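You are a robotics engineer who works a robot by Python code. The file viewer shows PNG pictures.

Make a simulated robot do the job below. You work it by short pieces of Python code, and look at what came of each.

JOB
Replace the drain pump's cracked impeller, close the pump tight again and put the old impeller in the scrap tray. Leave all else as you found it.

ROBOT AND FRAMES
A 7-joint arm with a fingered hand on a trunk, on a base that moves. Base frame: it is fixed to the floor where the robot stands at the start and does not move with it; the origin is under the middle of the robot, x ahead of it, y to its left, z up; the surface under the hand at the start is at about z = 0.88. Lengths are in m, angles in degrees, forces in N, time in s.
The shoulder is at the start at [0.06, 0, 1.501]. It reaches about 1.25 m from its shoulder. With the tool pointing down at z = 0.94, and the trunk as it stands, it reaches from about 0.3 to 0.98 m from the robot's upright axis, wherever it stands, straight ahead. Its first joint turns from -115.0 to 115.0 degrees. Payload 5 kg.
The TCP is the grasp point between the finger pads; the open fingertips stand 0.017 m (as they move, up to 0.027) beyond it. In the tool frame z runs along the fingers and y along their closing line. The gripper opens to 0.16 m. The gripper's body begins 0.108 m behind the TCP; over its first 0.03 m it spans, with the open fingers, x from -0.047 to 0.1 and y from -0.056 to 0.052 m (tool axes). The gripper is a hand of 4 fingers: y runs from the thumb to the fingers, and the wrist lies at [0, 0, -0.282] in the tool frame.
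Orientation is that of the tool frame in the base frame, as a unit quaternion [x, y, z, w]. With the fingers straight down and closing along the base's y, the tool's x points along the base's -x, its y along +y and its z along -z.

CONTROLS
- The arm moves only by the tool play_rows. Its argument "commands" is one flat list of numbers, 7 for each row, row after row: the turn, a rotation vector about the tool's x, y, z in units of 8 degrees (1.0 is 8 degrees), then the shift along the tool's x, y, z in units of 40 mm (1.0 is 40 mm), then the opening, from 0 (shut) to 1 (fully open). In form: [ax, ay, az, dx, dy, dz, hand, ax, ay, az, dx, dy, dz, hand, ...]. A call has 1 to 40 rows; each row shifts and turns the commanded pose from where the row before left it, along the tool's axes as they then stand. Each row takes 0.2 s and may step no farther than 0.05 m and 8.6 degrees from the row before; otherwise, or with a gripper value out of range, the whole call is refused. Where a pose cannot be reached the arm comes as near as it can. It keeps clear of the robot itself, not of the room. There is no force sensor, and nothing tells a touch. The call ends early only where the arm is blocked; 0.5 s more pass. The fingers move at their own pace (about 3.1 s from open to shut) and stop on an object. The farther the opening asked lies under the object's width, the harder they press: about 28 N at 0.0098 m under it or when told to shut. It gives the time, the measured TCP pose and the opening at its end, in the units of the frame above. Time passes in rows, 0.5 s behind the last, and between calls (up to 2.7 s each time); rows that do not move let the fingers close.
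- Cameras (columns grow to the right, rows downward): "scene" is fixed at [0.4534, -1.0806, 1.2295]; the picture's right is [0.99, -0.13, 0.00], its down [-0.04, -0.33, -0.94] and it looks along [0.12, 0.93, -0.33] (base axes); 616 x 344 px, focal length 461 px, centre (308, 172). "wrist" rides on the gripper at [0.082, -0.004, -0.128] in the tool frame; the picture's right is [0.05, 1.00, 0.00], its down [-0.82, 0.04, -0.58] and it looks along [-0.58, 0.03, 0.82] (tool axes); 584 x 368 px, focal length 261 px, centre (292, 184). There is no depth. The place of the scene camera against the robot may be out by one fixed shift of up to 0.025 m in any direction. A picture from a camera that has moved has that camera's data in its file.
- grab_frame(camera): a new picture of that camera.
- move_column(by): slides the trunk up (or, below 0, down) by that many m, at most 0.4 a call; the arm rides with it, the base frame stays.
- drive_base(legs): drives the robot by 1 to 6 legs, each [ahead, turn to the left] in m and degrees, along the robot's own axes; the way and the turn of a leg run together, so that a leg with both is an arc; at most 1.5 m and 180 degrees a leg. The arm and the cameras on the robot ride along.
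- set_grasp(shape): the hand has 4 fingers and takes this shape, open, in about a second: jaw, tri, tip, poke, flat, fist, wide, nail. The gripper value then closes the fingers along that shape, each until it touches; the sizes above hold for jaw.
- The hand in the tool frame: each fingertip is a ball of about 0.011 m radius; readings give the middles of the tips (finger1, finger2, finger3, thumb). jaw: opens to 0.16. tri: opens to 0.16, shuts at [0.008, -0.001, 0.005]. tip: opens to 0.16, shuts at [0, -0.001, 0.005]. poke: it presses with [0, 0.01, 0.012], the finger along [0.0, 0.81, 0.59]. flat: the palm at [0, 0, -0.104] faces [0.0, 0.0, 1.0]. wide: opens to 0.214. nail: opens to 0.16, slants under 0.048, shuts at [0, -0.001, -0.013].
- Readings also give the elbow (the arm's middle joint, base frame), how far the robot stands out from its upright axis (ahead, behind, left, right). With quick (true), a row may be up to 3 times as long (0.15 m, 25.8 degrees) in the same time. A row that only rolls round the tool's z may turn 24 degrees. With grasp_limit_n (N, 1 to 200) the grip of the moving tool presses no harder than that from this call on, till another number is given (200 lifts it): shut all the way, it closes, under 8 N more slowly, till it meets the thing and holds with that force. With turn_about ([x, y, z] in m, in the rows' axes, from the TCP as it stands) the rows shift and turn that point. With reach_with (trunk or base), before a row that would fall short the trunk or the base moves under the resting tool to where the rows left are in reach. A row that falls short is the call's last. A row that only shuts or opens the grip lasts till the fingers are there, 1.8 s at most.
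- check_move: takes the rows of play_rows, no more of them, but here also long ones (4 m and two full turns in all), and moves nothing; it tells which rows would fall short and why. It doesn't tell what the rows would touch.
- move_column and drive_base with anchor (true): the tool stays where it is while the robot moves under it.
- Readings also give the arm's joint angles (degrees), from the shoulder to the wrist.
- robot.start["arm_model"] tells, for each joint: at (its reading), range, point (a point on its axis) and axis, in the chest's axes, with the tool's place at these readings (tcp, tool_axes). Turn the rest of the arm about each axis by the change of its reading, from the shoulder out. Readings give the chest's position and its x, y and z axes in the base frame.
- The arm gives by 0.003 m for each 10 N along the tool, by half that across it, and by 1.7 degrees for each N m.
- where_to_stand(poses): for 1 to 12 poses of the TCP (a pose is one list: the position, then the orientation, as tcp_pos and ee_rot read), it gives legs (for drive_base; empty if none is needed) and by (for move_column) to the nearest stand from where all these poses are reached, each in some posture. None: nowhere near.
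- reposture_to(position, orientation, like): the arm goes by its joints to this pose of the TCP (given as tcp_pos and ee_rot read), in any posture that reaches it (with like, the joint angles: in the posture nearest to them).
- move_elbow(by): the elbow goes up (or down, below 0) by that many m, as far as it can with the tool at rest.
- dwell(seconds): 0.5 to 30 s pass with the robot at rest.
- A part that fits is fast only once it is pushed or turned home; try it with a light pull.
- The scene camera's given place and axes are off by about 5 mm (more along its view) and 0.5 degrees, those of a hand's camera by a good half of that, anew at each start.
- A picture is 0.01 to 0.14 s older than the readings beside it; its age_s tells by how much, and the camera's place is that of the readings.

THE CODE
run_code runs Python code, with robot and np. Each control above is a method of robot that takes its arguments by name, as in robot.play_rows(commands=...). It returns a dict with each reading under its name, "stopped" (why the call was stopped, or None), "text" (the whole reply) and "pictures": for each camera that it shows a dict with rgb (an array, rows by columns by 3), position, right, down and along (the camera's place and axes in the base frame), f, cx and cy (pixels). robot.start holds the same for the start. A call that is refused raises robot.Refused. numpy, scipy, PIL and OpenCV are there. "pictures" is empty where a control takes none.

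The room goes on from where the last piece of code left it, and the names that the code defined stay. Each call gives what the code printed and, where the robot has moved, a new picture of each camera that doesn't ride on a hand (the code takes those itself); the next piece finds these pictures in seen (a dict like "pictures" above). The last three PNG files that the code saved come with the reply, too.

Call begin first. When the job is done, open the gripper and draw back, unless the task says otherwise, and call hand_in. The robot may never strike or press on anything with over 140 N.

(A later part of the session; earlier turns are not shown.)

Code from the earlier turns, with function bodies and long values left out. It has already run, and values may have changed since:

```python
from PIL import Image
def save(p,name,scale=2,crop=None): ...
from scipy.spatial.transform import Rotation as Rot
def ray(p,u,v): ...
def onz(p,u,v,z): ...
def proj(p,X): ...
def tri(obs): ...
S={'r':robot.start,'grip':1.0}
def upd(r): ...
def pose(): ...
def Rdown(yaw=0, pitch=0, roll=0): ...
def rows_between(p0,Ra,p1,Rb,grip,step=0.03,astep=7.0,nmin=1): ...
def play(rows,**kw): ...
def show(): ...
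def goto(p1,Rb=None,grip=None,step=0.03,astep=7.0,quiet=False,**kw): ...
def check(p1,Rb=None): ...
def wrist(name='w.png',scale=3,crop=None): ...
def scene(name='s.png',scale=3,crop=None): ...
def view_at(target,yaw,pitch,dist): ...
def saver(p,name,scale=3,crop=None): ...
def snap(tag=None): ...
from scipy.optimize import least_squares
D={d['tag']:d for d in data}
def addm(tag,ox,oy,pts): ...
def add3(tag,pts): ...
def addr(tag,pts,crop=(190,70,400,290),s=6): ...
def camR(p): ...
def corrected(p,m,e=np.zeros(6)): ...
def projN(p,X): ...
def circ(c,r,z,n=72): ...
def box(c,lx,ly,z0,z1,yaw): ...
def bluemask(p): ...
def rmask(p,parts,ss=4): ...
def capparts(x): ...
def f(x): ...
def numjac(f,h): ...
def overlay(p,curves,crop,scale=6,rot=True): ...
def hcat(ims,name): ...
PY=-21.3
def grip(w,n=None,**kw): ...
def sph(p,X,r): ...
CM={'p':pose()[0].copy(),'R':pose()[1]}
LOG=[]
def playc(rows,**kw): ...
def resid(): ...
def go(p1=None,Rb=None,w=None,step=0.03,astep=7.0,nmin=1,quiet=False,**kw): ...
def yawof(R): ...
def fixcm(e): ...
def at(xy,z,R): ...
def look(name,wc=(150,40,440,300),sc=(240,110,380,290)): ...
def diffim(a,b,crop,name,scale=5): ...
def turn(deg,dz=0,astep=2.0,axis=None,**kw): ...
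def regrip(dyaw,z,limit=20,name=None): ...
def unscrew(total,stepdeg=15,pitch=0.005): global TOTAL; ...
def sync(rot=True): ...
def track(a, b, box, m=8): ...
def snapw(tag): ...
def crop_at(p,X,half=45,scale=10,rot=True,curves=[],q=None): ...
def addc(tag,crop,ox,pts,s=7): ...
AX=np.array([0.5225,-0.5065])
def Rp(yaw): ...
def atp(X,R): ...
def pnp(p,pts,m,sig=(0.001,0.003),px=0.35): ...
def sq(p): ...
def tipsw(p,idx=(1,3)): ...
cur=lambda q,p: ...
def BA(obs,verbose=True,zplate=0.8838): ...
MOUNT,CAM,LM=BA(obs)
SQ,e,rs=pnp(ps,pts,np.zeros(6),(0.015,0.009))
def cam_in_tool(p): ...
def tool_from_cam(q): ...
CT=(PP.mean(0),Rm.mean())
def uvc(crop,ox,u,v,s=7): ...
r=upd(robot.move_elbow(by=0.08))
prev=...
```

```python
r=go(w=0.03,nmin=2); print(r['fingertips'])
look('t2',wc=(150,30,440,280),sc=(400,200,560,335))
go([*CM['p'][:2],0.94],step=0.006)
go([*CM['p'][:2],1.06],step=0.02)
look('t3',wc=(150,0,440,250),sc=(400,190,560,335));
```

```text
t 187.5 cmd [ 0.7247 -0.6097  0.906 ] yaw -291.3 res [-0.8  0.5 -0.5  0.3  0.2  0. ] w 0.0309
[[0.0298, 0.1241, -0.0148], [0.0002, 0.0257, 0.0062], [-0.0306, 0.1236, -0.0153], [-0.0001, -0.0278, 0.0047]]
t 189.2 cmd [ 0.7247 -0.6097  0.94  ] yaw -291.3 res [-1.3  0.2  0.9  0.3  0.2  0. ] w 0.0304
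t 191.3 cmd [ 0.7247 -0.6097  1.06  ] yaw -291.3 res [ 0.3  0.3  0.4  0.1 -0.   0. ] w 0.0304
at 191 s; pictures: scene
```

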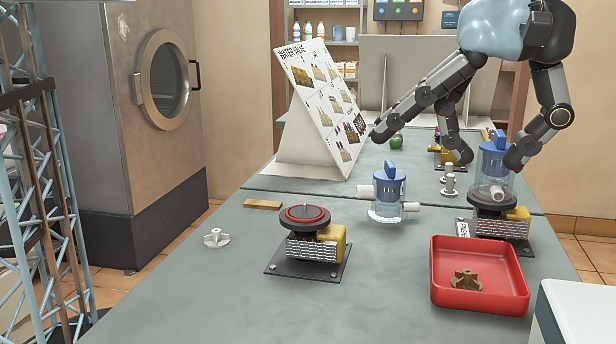

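View /workdir/runs/start0/t2.png

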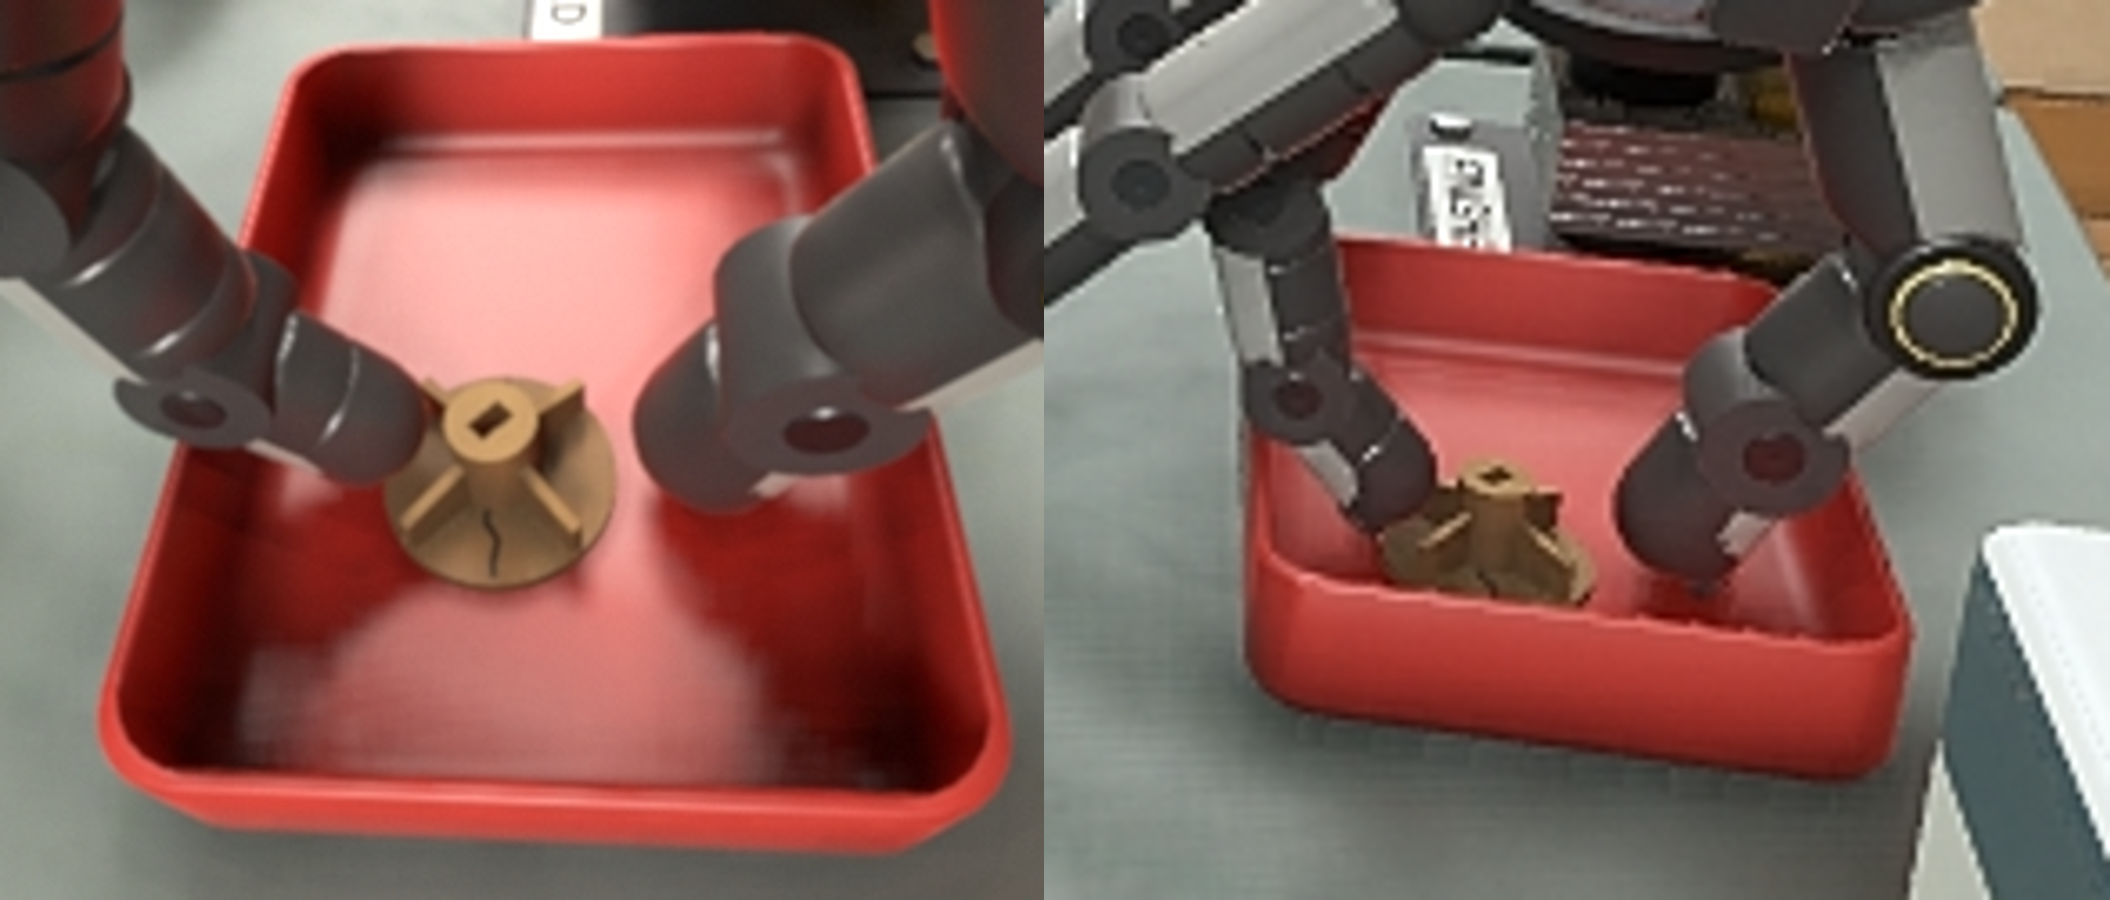

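View /workdir/runs/start0/t1.png

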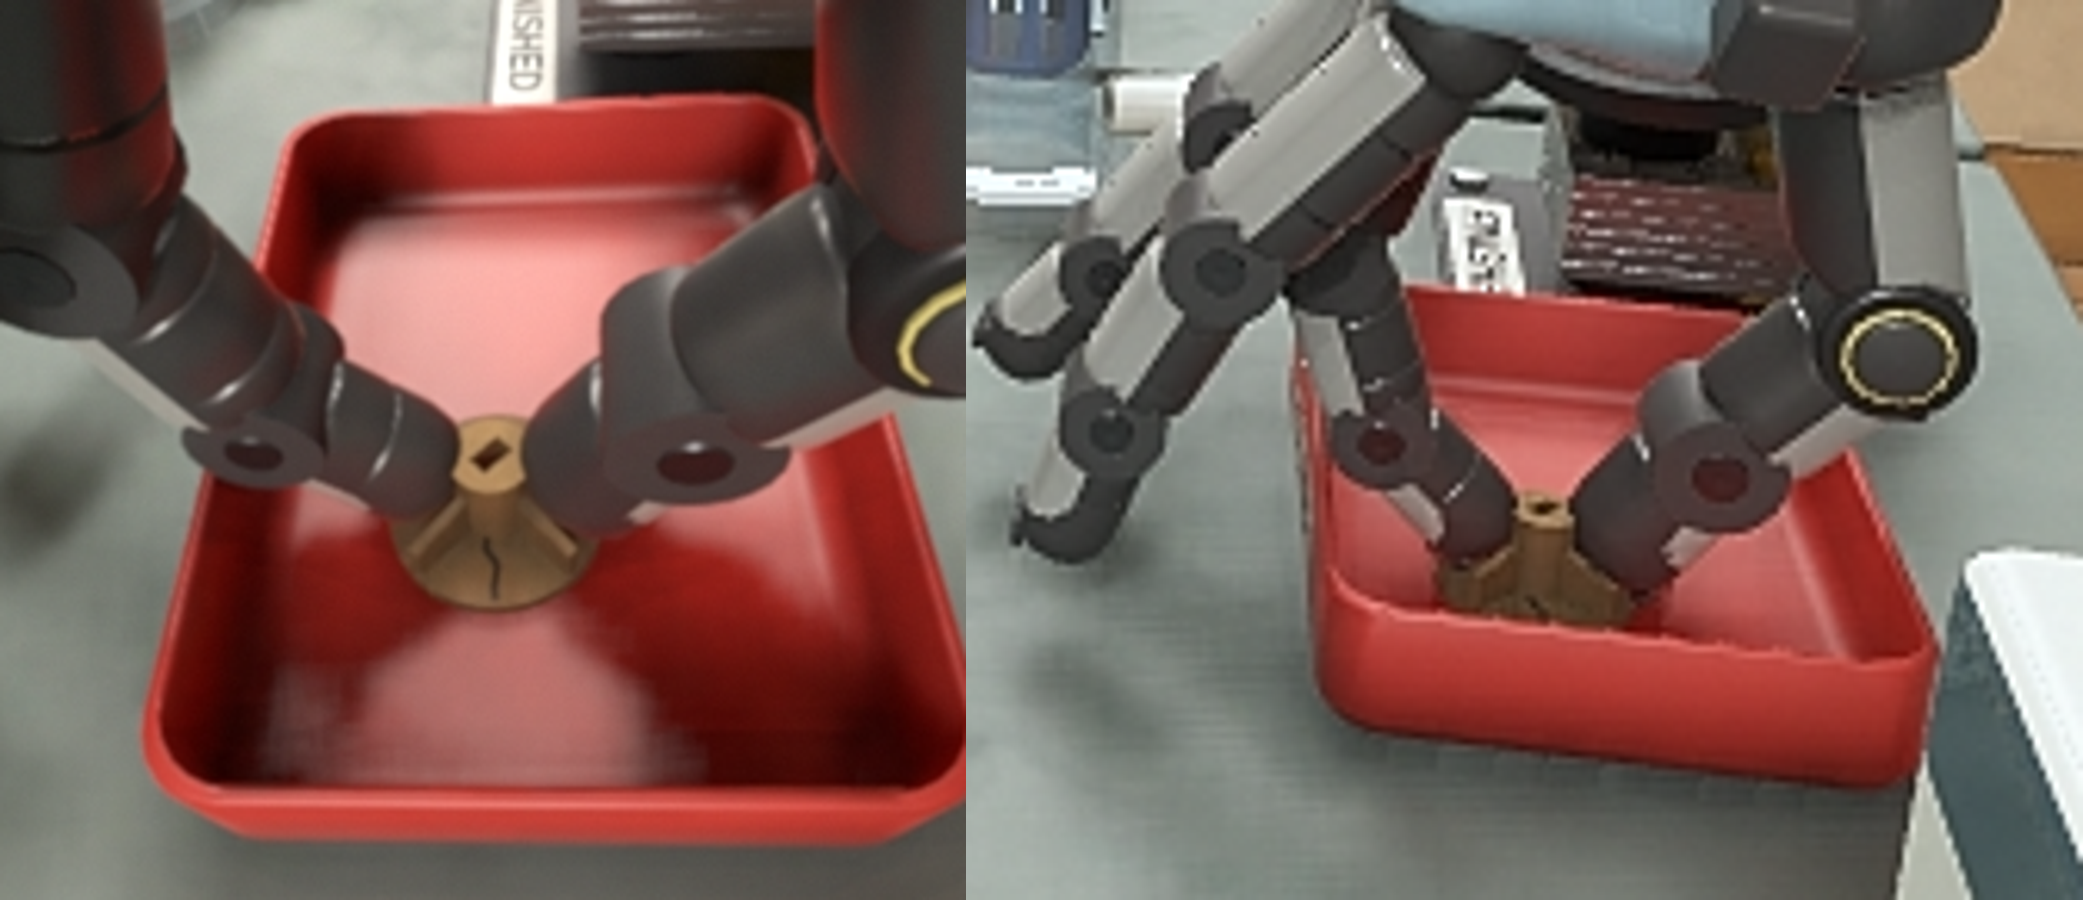

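```python
R=Rdown(PY-180)
go(np.array([*AX,1.06])+R.apply([-0.03,0,0]),R,w=0.09)
go(np.array([*AX,1.015])+R.apply([-0.045,0,0]),R)
p=snapw('s1'); im1,c1=crop_at(p,[*AX,0.96],50,8)
print(S['r']['joint angles'],S['r']['elbow'],S['r']['chest position'])
NI=np.array([0.3938,-0.4398])
go([*NI,1.02],Rp(-222),step=0.02)
go(np.array([*NI,0.96]),step=0.02)
p=snapw('n1'); im2,c2=crop_at(p,[*NI,0.89],50,8)
hcat([im1,im2],'n.png'); print(c1,c2);print(S['r']['joint angles'],S['r']['elbow'],S['r']['chest position'])
```

```text
t 194.3 cmd [ 0.4945 -0.4956  1.06  ] yaw -201.3 res [-0.7 -0.4  0.4  0.   0.1  0.2] w 0.0902
t 195.1 cmd [ 0.4806 -0.4902  1.015 ] yaw -201.3 res [-0.9 -1.6  1.7  0.2  0.2  0.1] w 0.0902
[38.6, 50.8, -14.1, 104.6, 23.7, 27.7, 42.3] [0.3752, -0.267, 1.6905] [0.0012, -0.0012, 1.4052]
t 196.8 cmd [ 0.3938 -0.4398  1.02  ] yaw -222.0 res [-1.3 -0.4  2.1  0.1 -0.2 -0.1] w 0.0902
t 198.1 cmd [ 0.3938 -0.4398  0.96  ] yaw -222.0 res [-1.3 -0.1  0.8  0.3  0.   0.2] w 0.0902
(243, 3, 343, 103) (236, 65, 336, 165)
[40.1, 52.1, -13.2, 117.4, 33.8, 13.3, 50.6] [0.3769, -0.2772, 1.6769] [0.001, -0.001, 1.4052]
at 198 s; pictures: scene, n.png
```

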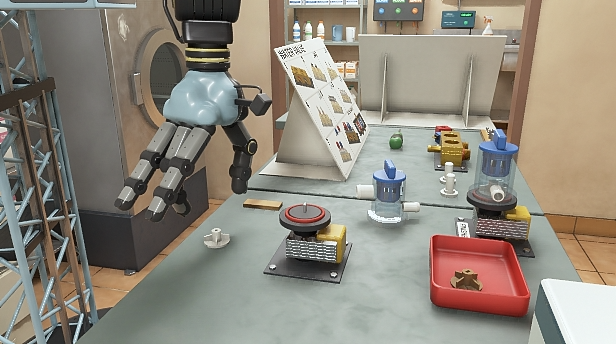

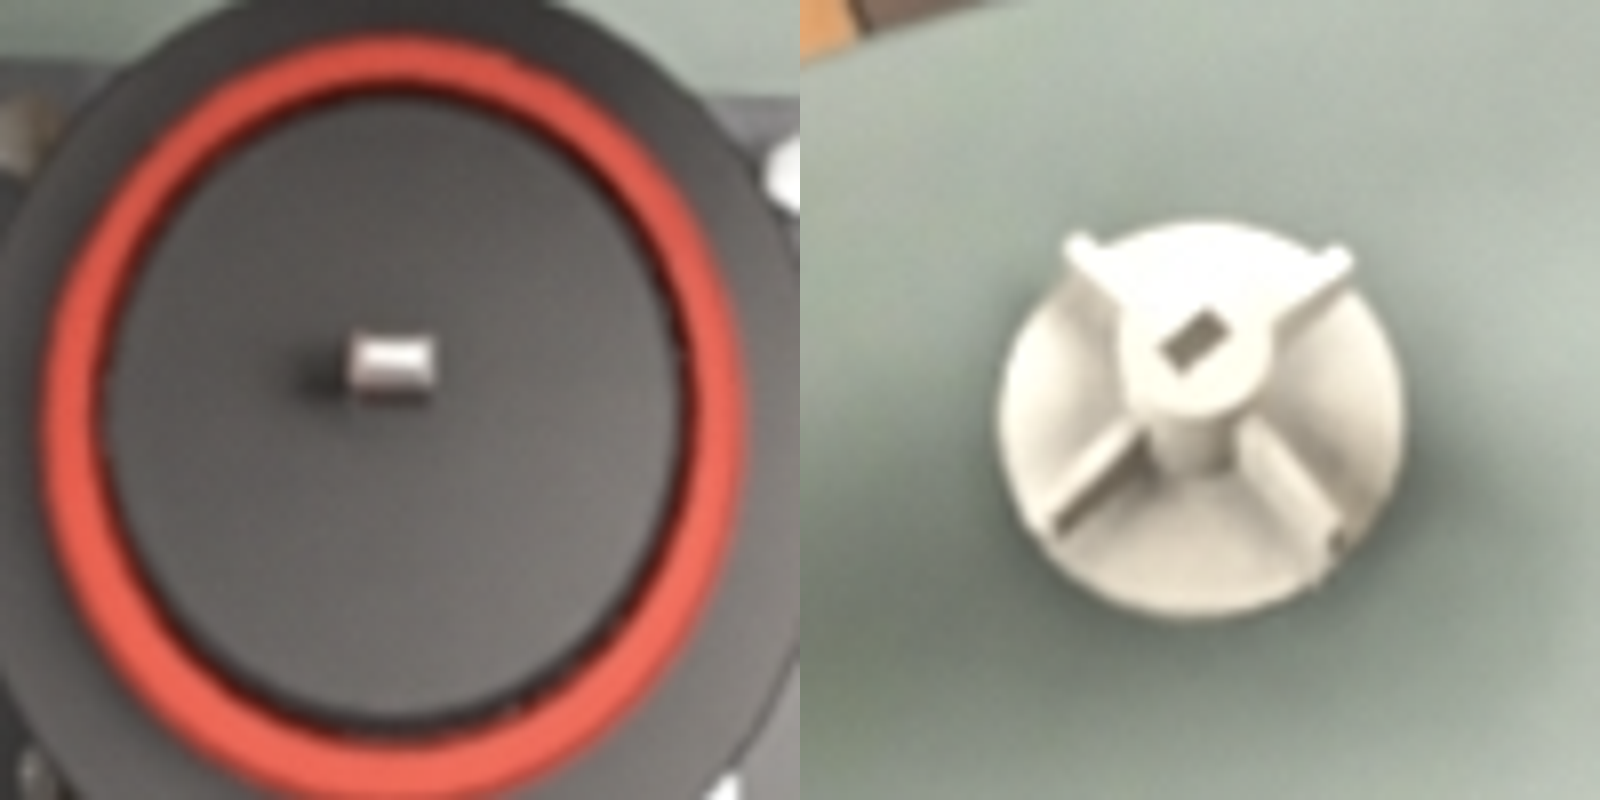

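```python
IMP={'H':np.array([0,0,0.]),'mx':np.array([-.0188,0,-.0095]),'px':np.array([.0188,0,-.0095]),'my':np.array([0,-.0188,-.0095]),'py':np.array([0,.0188,-.0095])}
def camcmd(p):
    # camera from the commanded pose
    q=dict(p);q['position']=p['cm']['p']+p['cm']['R'].apply(CT[0]);q['right'],q['down'],q['along']=(p['cm']['R']*CT[1]).as_matrix().T;return q
def camread(p):
    q=dict(p);P,R=p['tcp'];q0=corrected(p,MOUNT);q['position']=(P+R.apply(CT[0])+q0['position'])/2
    q['right'],q['down'],q['along']=q0['right'],q0['down'],q0['along'];return q
def fitimp(q,pts,x0,zsig=0.0007,tiltsig=0.001):
    def f(x):
        R=Rot.from_rotvec([x[4],x[5],0])*Rot.from_euler('z',x[3])
        return np.r_[np.ravel([(proj(q,x[:3]+R.apply(IMP[k]))-uv)/0.3 for k,uv in pts.items()]),(x[2]-x0[2])/zsig,x[4:]/tiltsig]
    s=least_squares(f,np.r_[x0[:3],np.radians(x0[3]),0,0],x_scale=0.001);x=s.x
    print('imp',x[:3],'yaw',round(np.degrees(x[3]),1),'tilt',np.round(np.degrees(x[4:]),1),'res',np.round(s.fun[:2*len(pts)]*0.3,1))
    return x
def P_(crop,ox,s,**k): return {n:np.array(uvc(crop,ox,u,v,s)) for n,(u,v) in k.items()}
pts1=P_((236,65,336,165),800,8,H=(1195,341),mx=(1075,240),py=(1345,252),my=(1052,517),px=(1341,530))
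x=fitimp(camread(D['n1']),pts1,[*NI,0.9005,3]); fitimp(camcmd(D['n1']),pts1,[*NI,0.9005,3])
NY=np.degrees(x[3]); Rn=Rp(NY-225)
go(atp([*NI,0.921],Rn),Rn,w=0.034,step=0.008,nmin=8)
go(nmin=2)
look('n2',wc=(200,70,390,240),sc=(160,180,270,290));
```

```text
imp [ 0.3938 -0.4387  0.9013] yaw 2.5 tilt [0. 0.] res [-0.4  0.   0.1 -0.7  0.1 -0.4  0.3  0.5 -0.   0.4]
imp [ 0.3955 -0.4393  0.901 ] yaw 2.4 tilt [0. 0.] res [-0.4  0.   0.1 -0.6  0.  -0.3  0.4  0.4 -0.1  0.3]
t 200.2 cmd [ 0.3933 -0.4403  0.926 ] yaw -222.5 res [-0.2 -1.3  1.5  0.3  0.   0.1] w 0.0339
t 200.8 cmd [ 0.3933 -0.4403  0.926 ] yaw -222.5 res [-0.2 -1.3  1.6  0.3  0.   0.1] w 0.034
at 201 s; pictures: scene, n2.png
```

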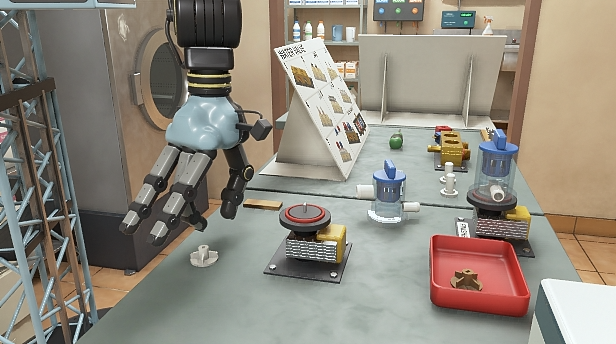

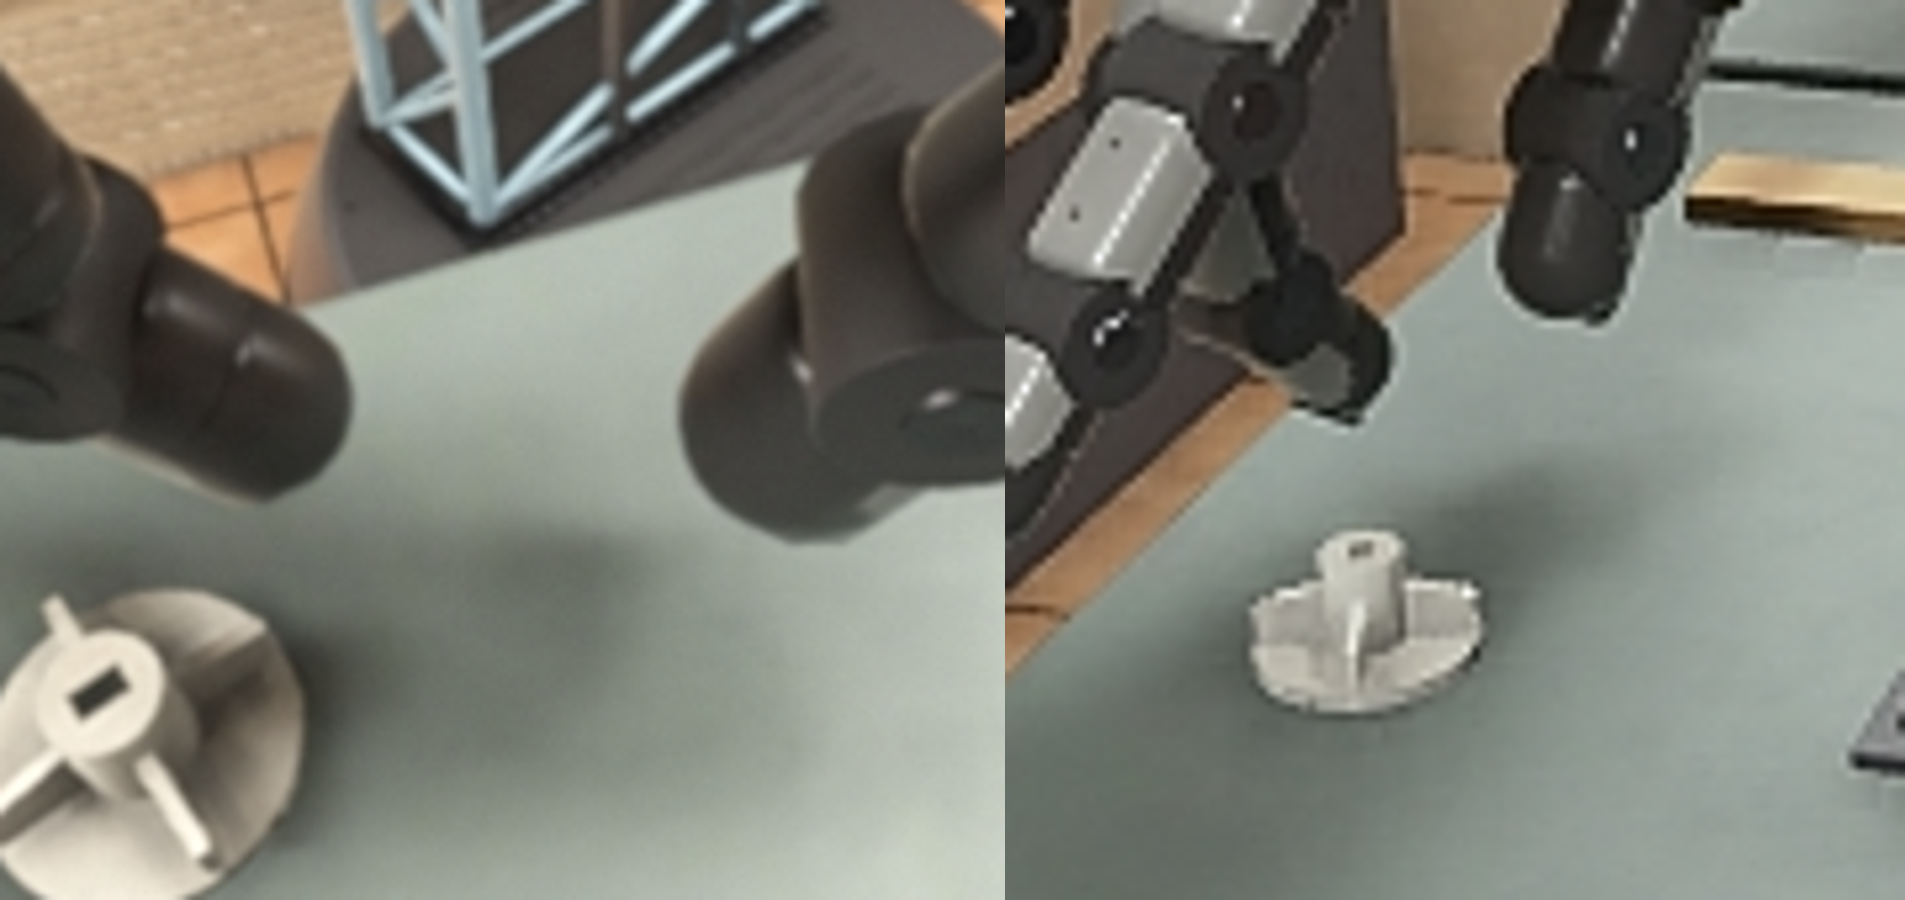

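```python
k=900/110
X=onz(SQ,160+(1360-1005)/k,180+549/k,0.9008); print(X)
print(onz(camread(D['n2']),*uvc((200,70,390,240),0,100,692,900/170),0.9008))
go([*CM['p'][:2],0.96],step=0.01)
go([*X[:2],0.96],step=0.01)
go(nmin=3)
p=snapw('n3'); im,c=crop_at(p,[*X[:2],0.89],50,8); print(c)
s_=scene(None); D['n3_s']=s_
hcat([im,Image.fromarray(s_['rgb']).crop((160,140,560,335)).resize((1200,585),Image.BICUBIC)],'n3.png')
```

```text
[ 0.3785 -0.4909  0.9008]
[ 0.3784 -0.4916  0.9008]
t 202.0 cmd [ 0.3933 -0.4403  0.96  ] yaw -222.5 res [-2.1  0.   1.   0.1  0.1  0. ] w 0.034
t 203.6 cmd [ 0.3785 -0.4909  0.96  ] yaw -222.5 res [-2.6 -0.8  2.4  0.3  0.   0. ] w 0.034
t 204.3 cmd [ 0.3785 -0.4909  0.96  ] yaw -222.5 res [-2.1 -0.6  2.5  0.3  0.1  0.1] w 0.034
(234, 63, 334, 163)
at 204 s; pictures: scene, n3.png
```

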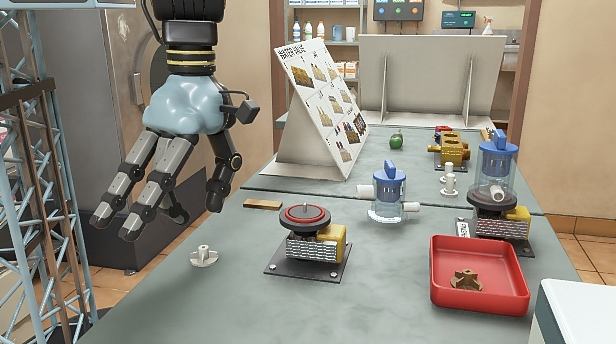

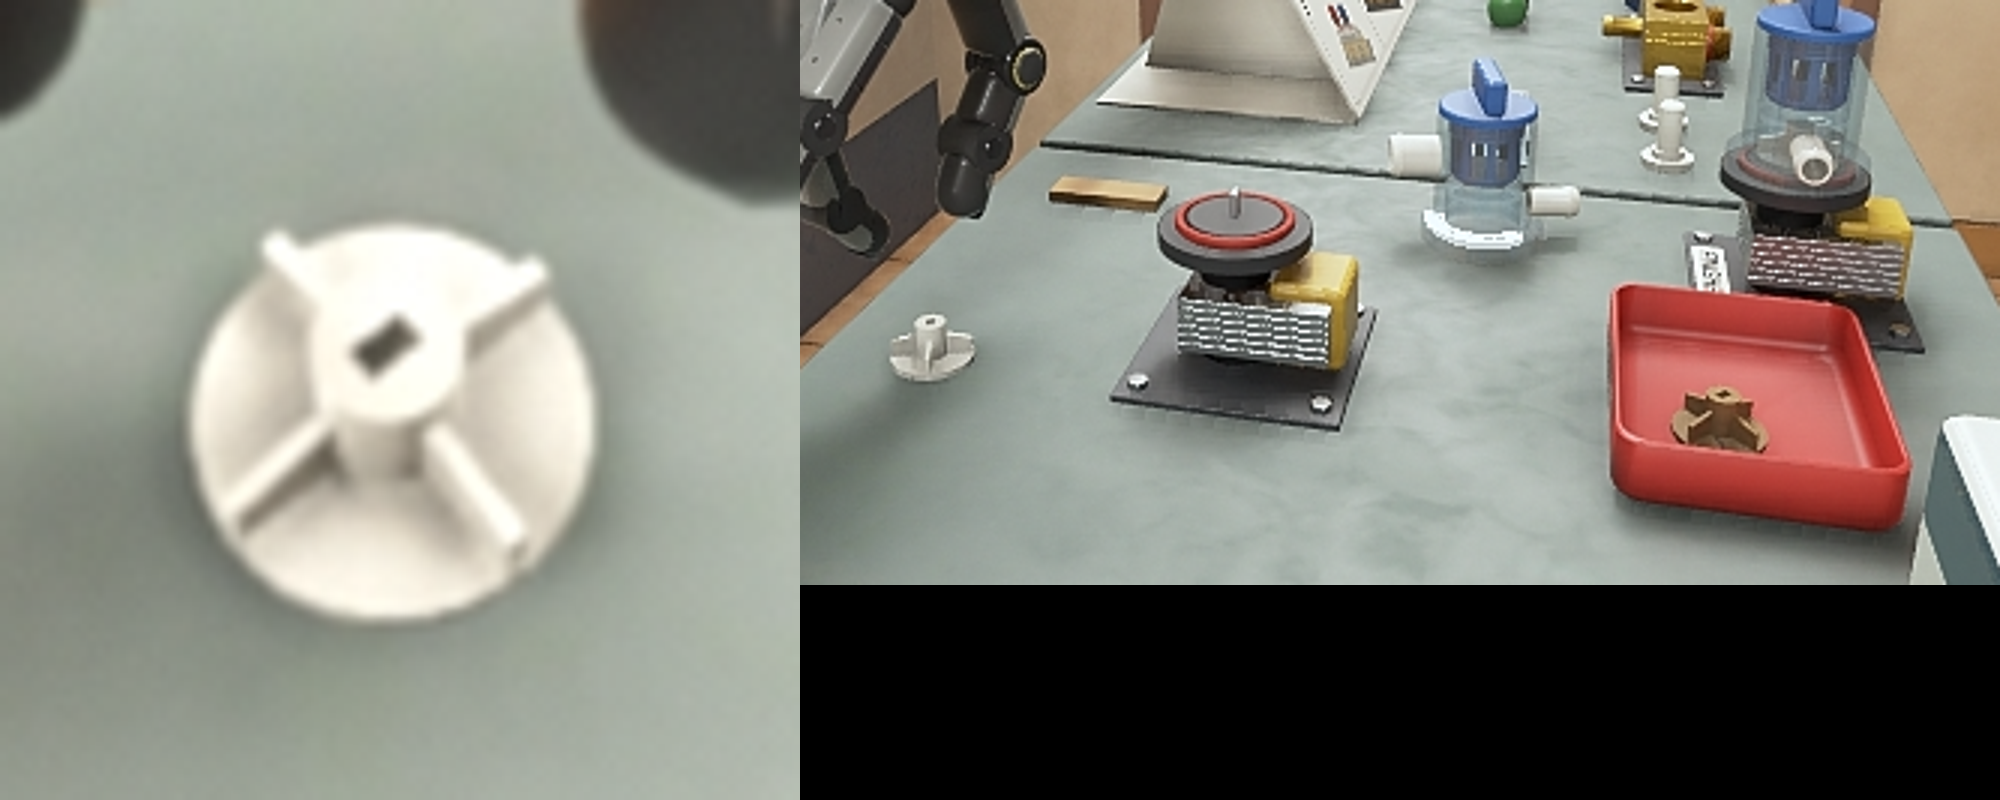

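```python
fixcm(np.r_[np.mean(LOG[-5:],0)[:3],np.mean(LOG[-5:],0)[3:]*0.7]); 
pts3=P_((234,63,334,163),0,8,H=(385,346),mx=(273,238),py=(540,264),my=(233,508),px=(520,541))
x=fitimp(camread(D['n3']),pts3,[*X[:2],0.9008,2])
NI=(x[:2]+X[:2])/2; NY=np.degrees(x[3]); Rn=Rp(NY-225)
go(atp([*NI,0.921],Rn),Rn,step=0.008)
go(nmin=2)
look('n4',wc=(200,70,390,240),sc=(150,190,260,300));
```

```text
imp [ 0.3786 -0.4909  0.9012] yaw -1.5 tilt [0. 0.] res [-0.3  0.1  0.1 -0.4 -0.  -0.3  0.2  0.1  0.   0.3]
t 205.7 cmd [ 0.378  -0.4914  0.926 ] yaw -226.5 res [ 0.3 -0.7  1.8  0.1  0.3 -0.1] w 0.034
t 206.2 cmd [ 0.378  -0.4914  0.926 ] yaw -226.5 res [ 0.3 -0.6  1.9 -0.1  0.3 -0.1] w 0.034
at 206 s; pictures: scene, n4.png
```

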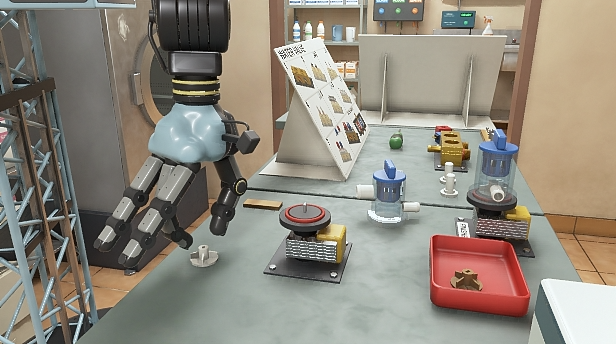

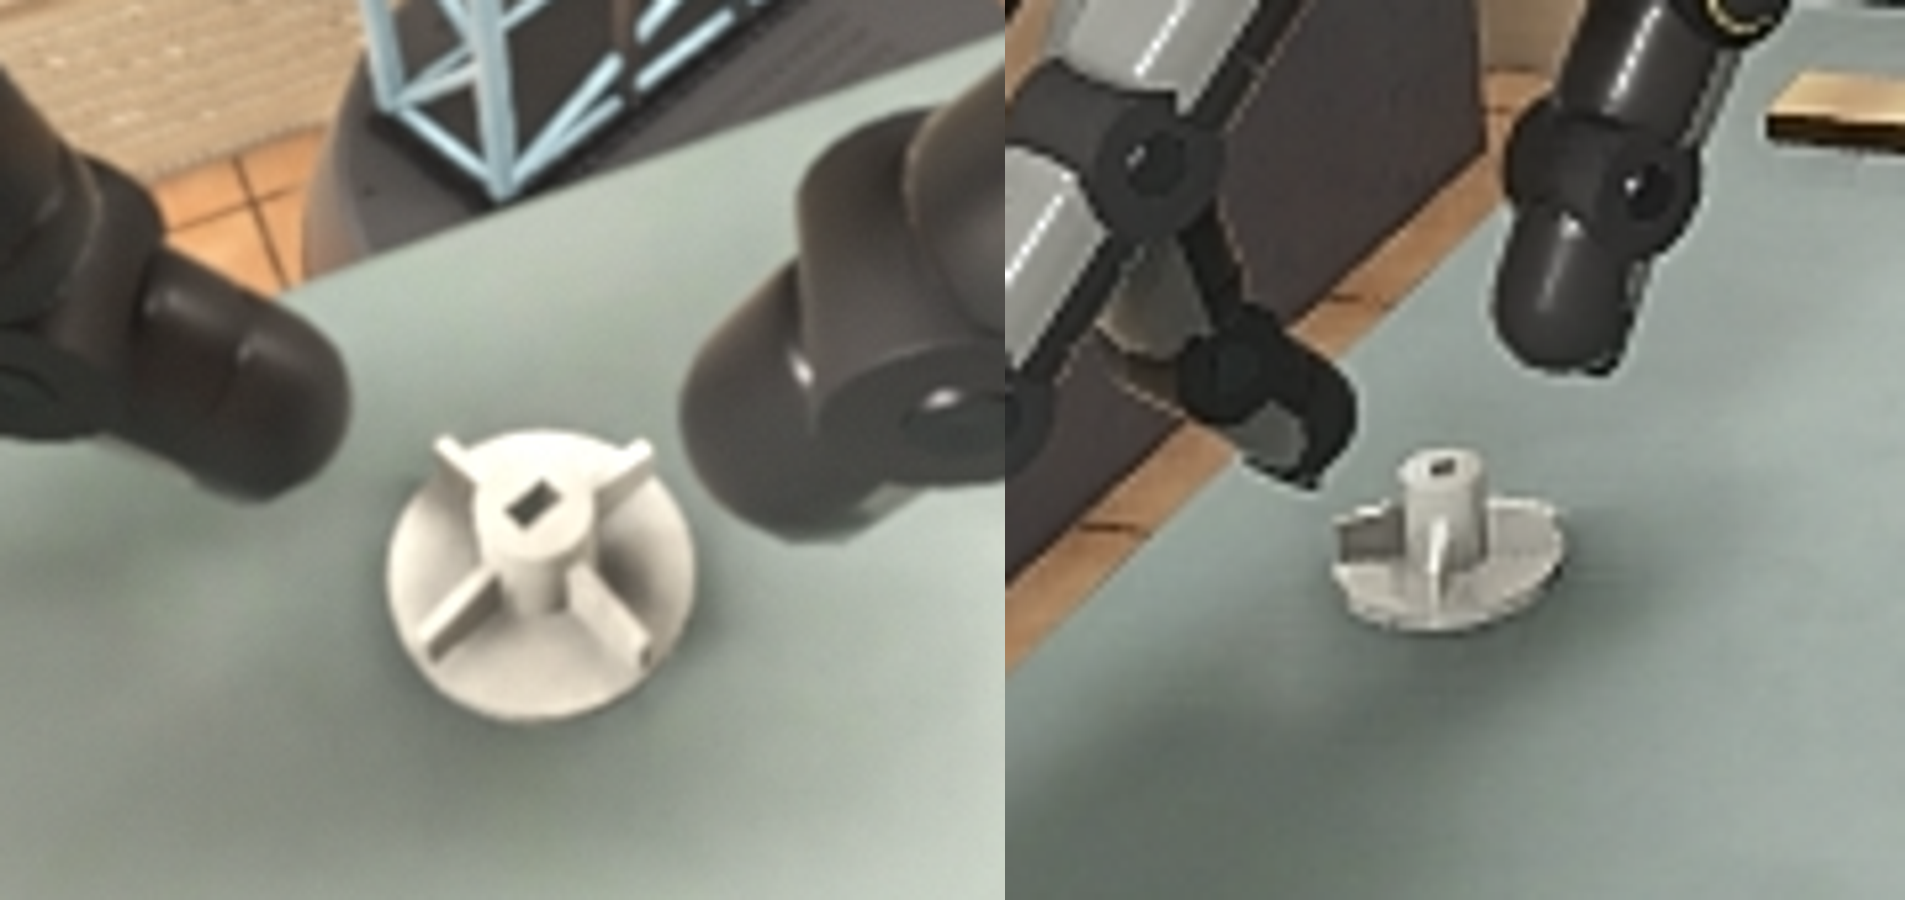

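```python
go(CM['p']+[0,0,-0.0238]+CM['R'].apply([0,-0.0005,0]),step=0.005)
look('n5',wc=(200,70,390,240),sc=(150,190,260,300))
d,c=track(D['n4_s'],D['n5_s'],(192,256,218,270)); print('impeller moved',d,c)
```

```text
t 207.6 cmd [ 0.3784 -0.4911  0.9022] yaw -226.5 res [ 0.  -1.  -0.7 -0.1  0.3 -0.1] w 0.034
impeller moved [0.25 0.  ] 0.68
at 208 s; pictures: scene, n5.png
```

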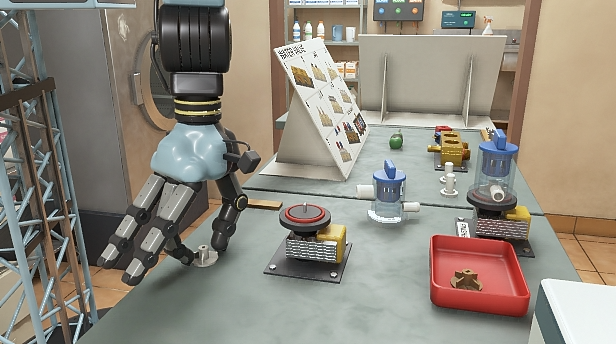

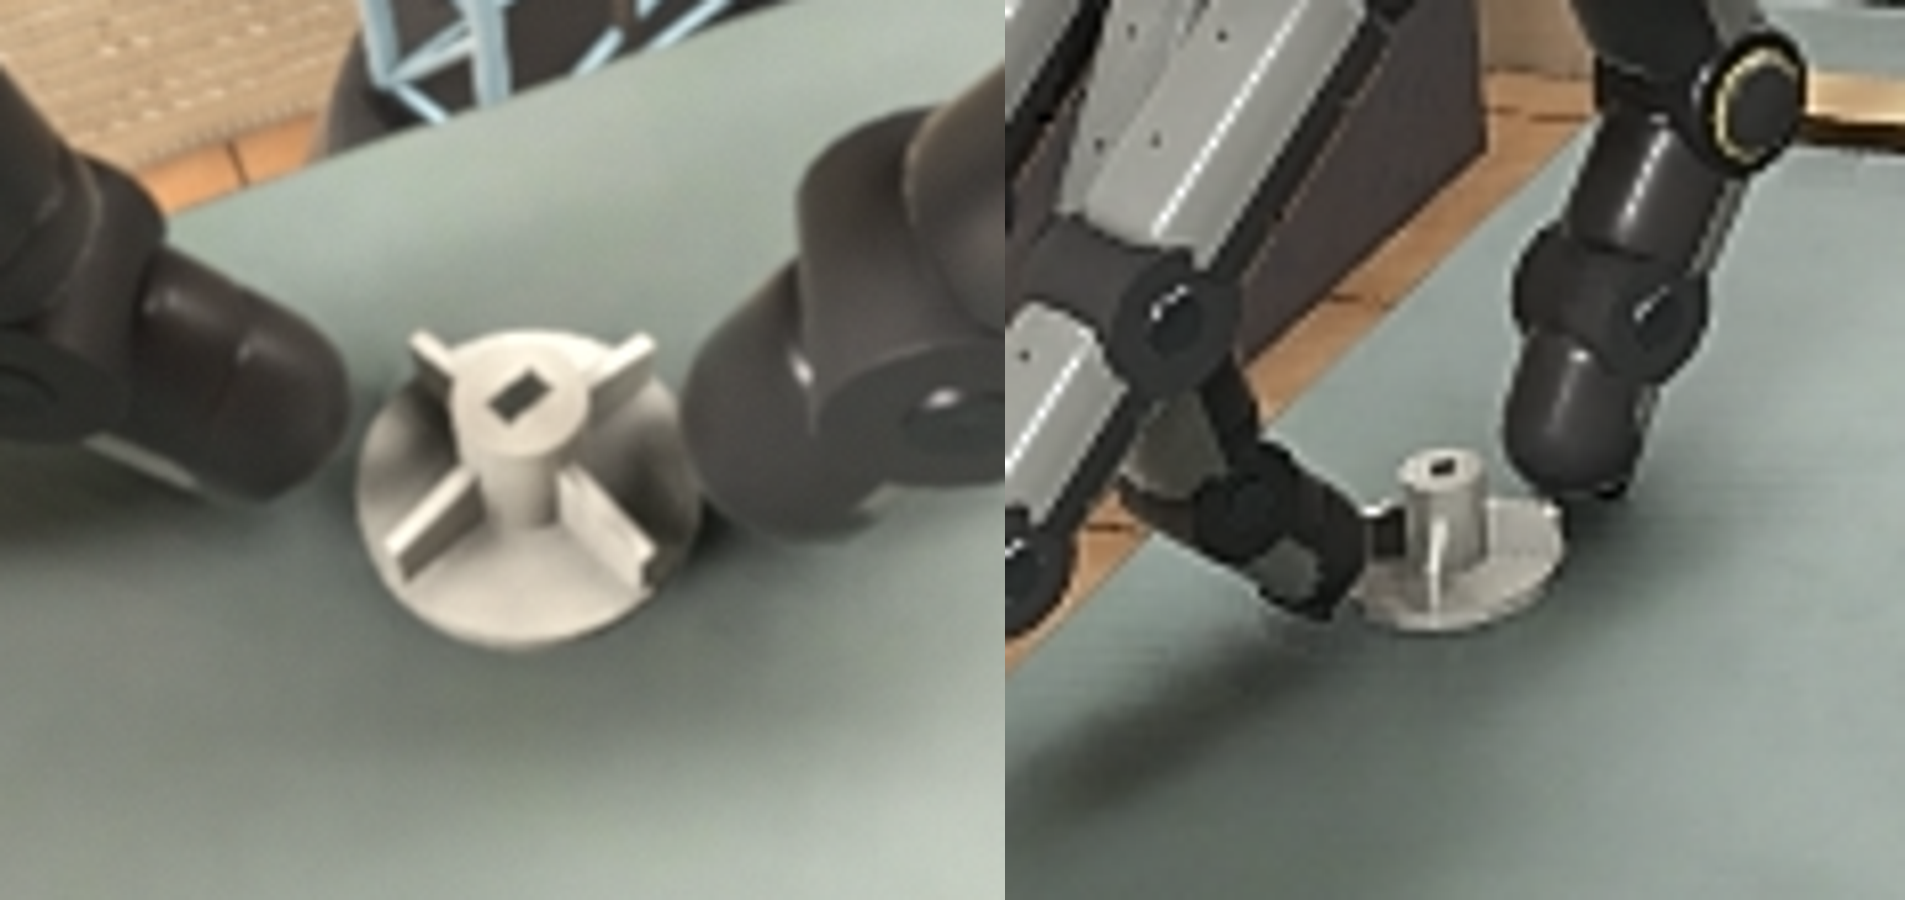

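```python
go(w=0.02,nmin=1)
r=go(w=0.0,nmin=4,grasp_limit_n=6); print(r['fingertips'])
r=go(w=0.0,nmin=4,grasp_limit_n=22); print(r['fingertips'])
look('n6',wc=(200,70,390,240),sc=(150,190,260,300))
r=go(CM['p']+[0,0,0.024],step=0.004); print(r['fingertips'])
look('n7',wc=(200,70,390,240),sc=(150,190,260,300));
```

```text
t 208.9 cmd [ 0.3784 -0.4911  0.9022] yaw -226.5 res [ 0.  -0.8 -0.4 -0.1  0.3 -0.1] w 0.0208
t 210.9 cmd [ 0.3784 -0.4911  0.9022] yaw -226.5 res [ 0.  -0.8 -0.3 -0.1  0.3 -0.1] w 0.0123
[[0.0299, 0.1007, 0.0022], [-0.0004, 0.0152, 0.0054], [-0.0302, 0.099, 0.0017], [-0.0004, -0.0181, 0.0039]]
t 211.8 cmd [ 0.3784 -0.4911  0.9022] yaw -226.5 res [ 0.  -0.7 -0.2 -0.1  0.3 -0.1] w 0.0114
[[0.0301, 0.095, 0.0043], [-0.0006, 0.0136, 0.0054], [-0.0296, 0.0953, 0.0045], [-0.0001, -0.017, 0.0034]]
t 213.6 cmd [ 0.3784 -0.4911  0.9262] yaw -226.5 res [-0.7  1.1  0.2 -0.1  0.3 -0.1] w 0.0099
[[0.0296, 0.0945, 0.0039], [-0.0002, 0.0147, 0.0063], [-0.0301, 0.093, 0.005], [-0.0002, -0.0171, 0.0042]]
at 214 s; pictures: scene, n6.png, n7.png
```

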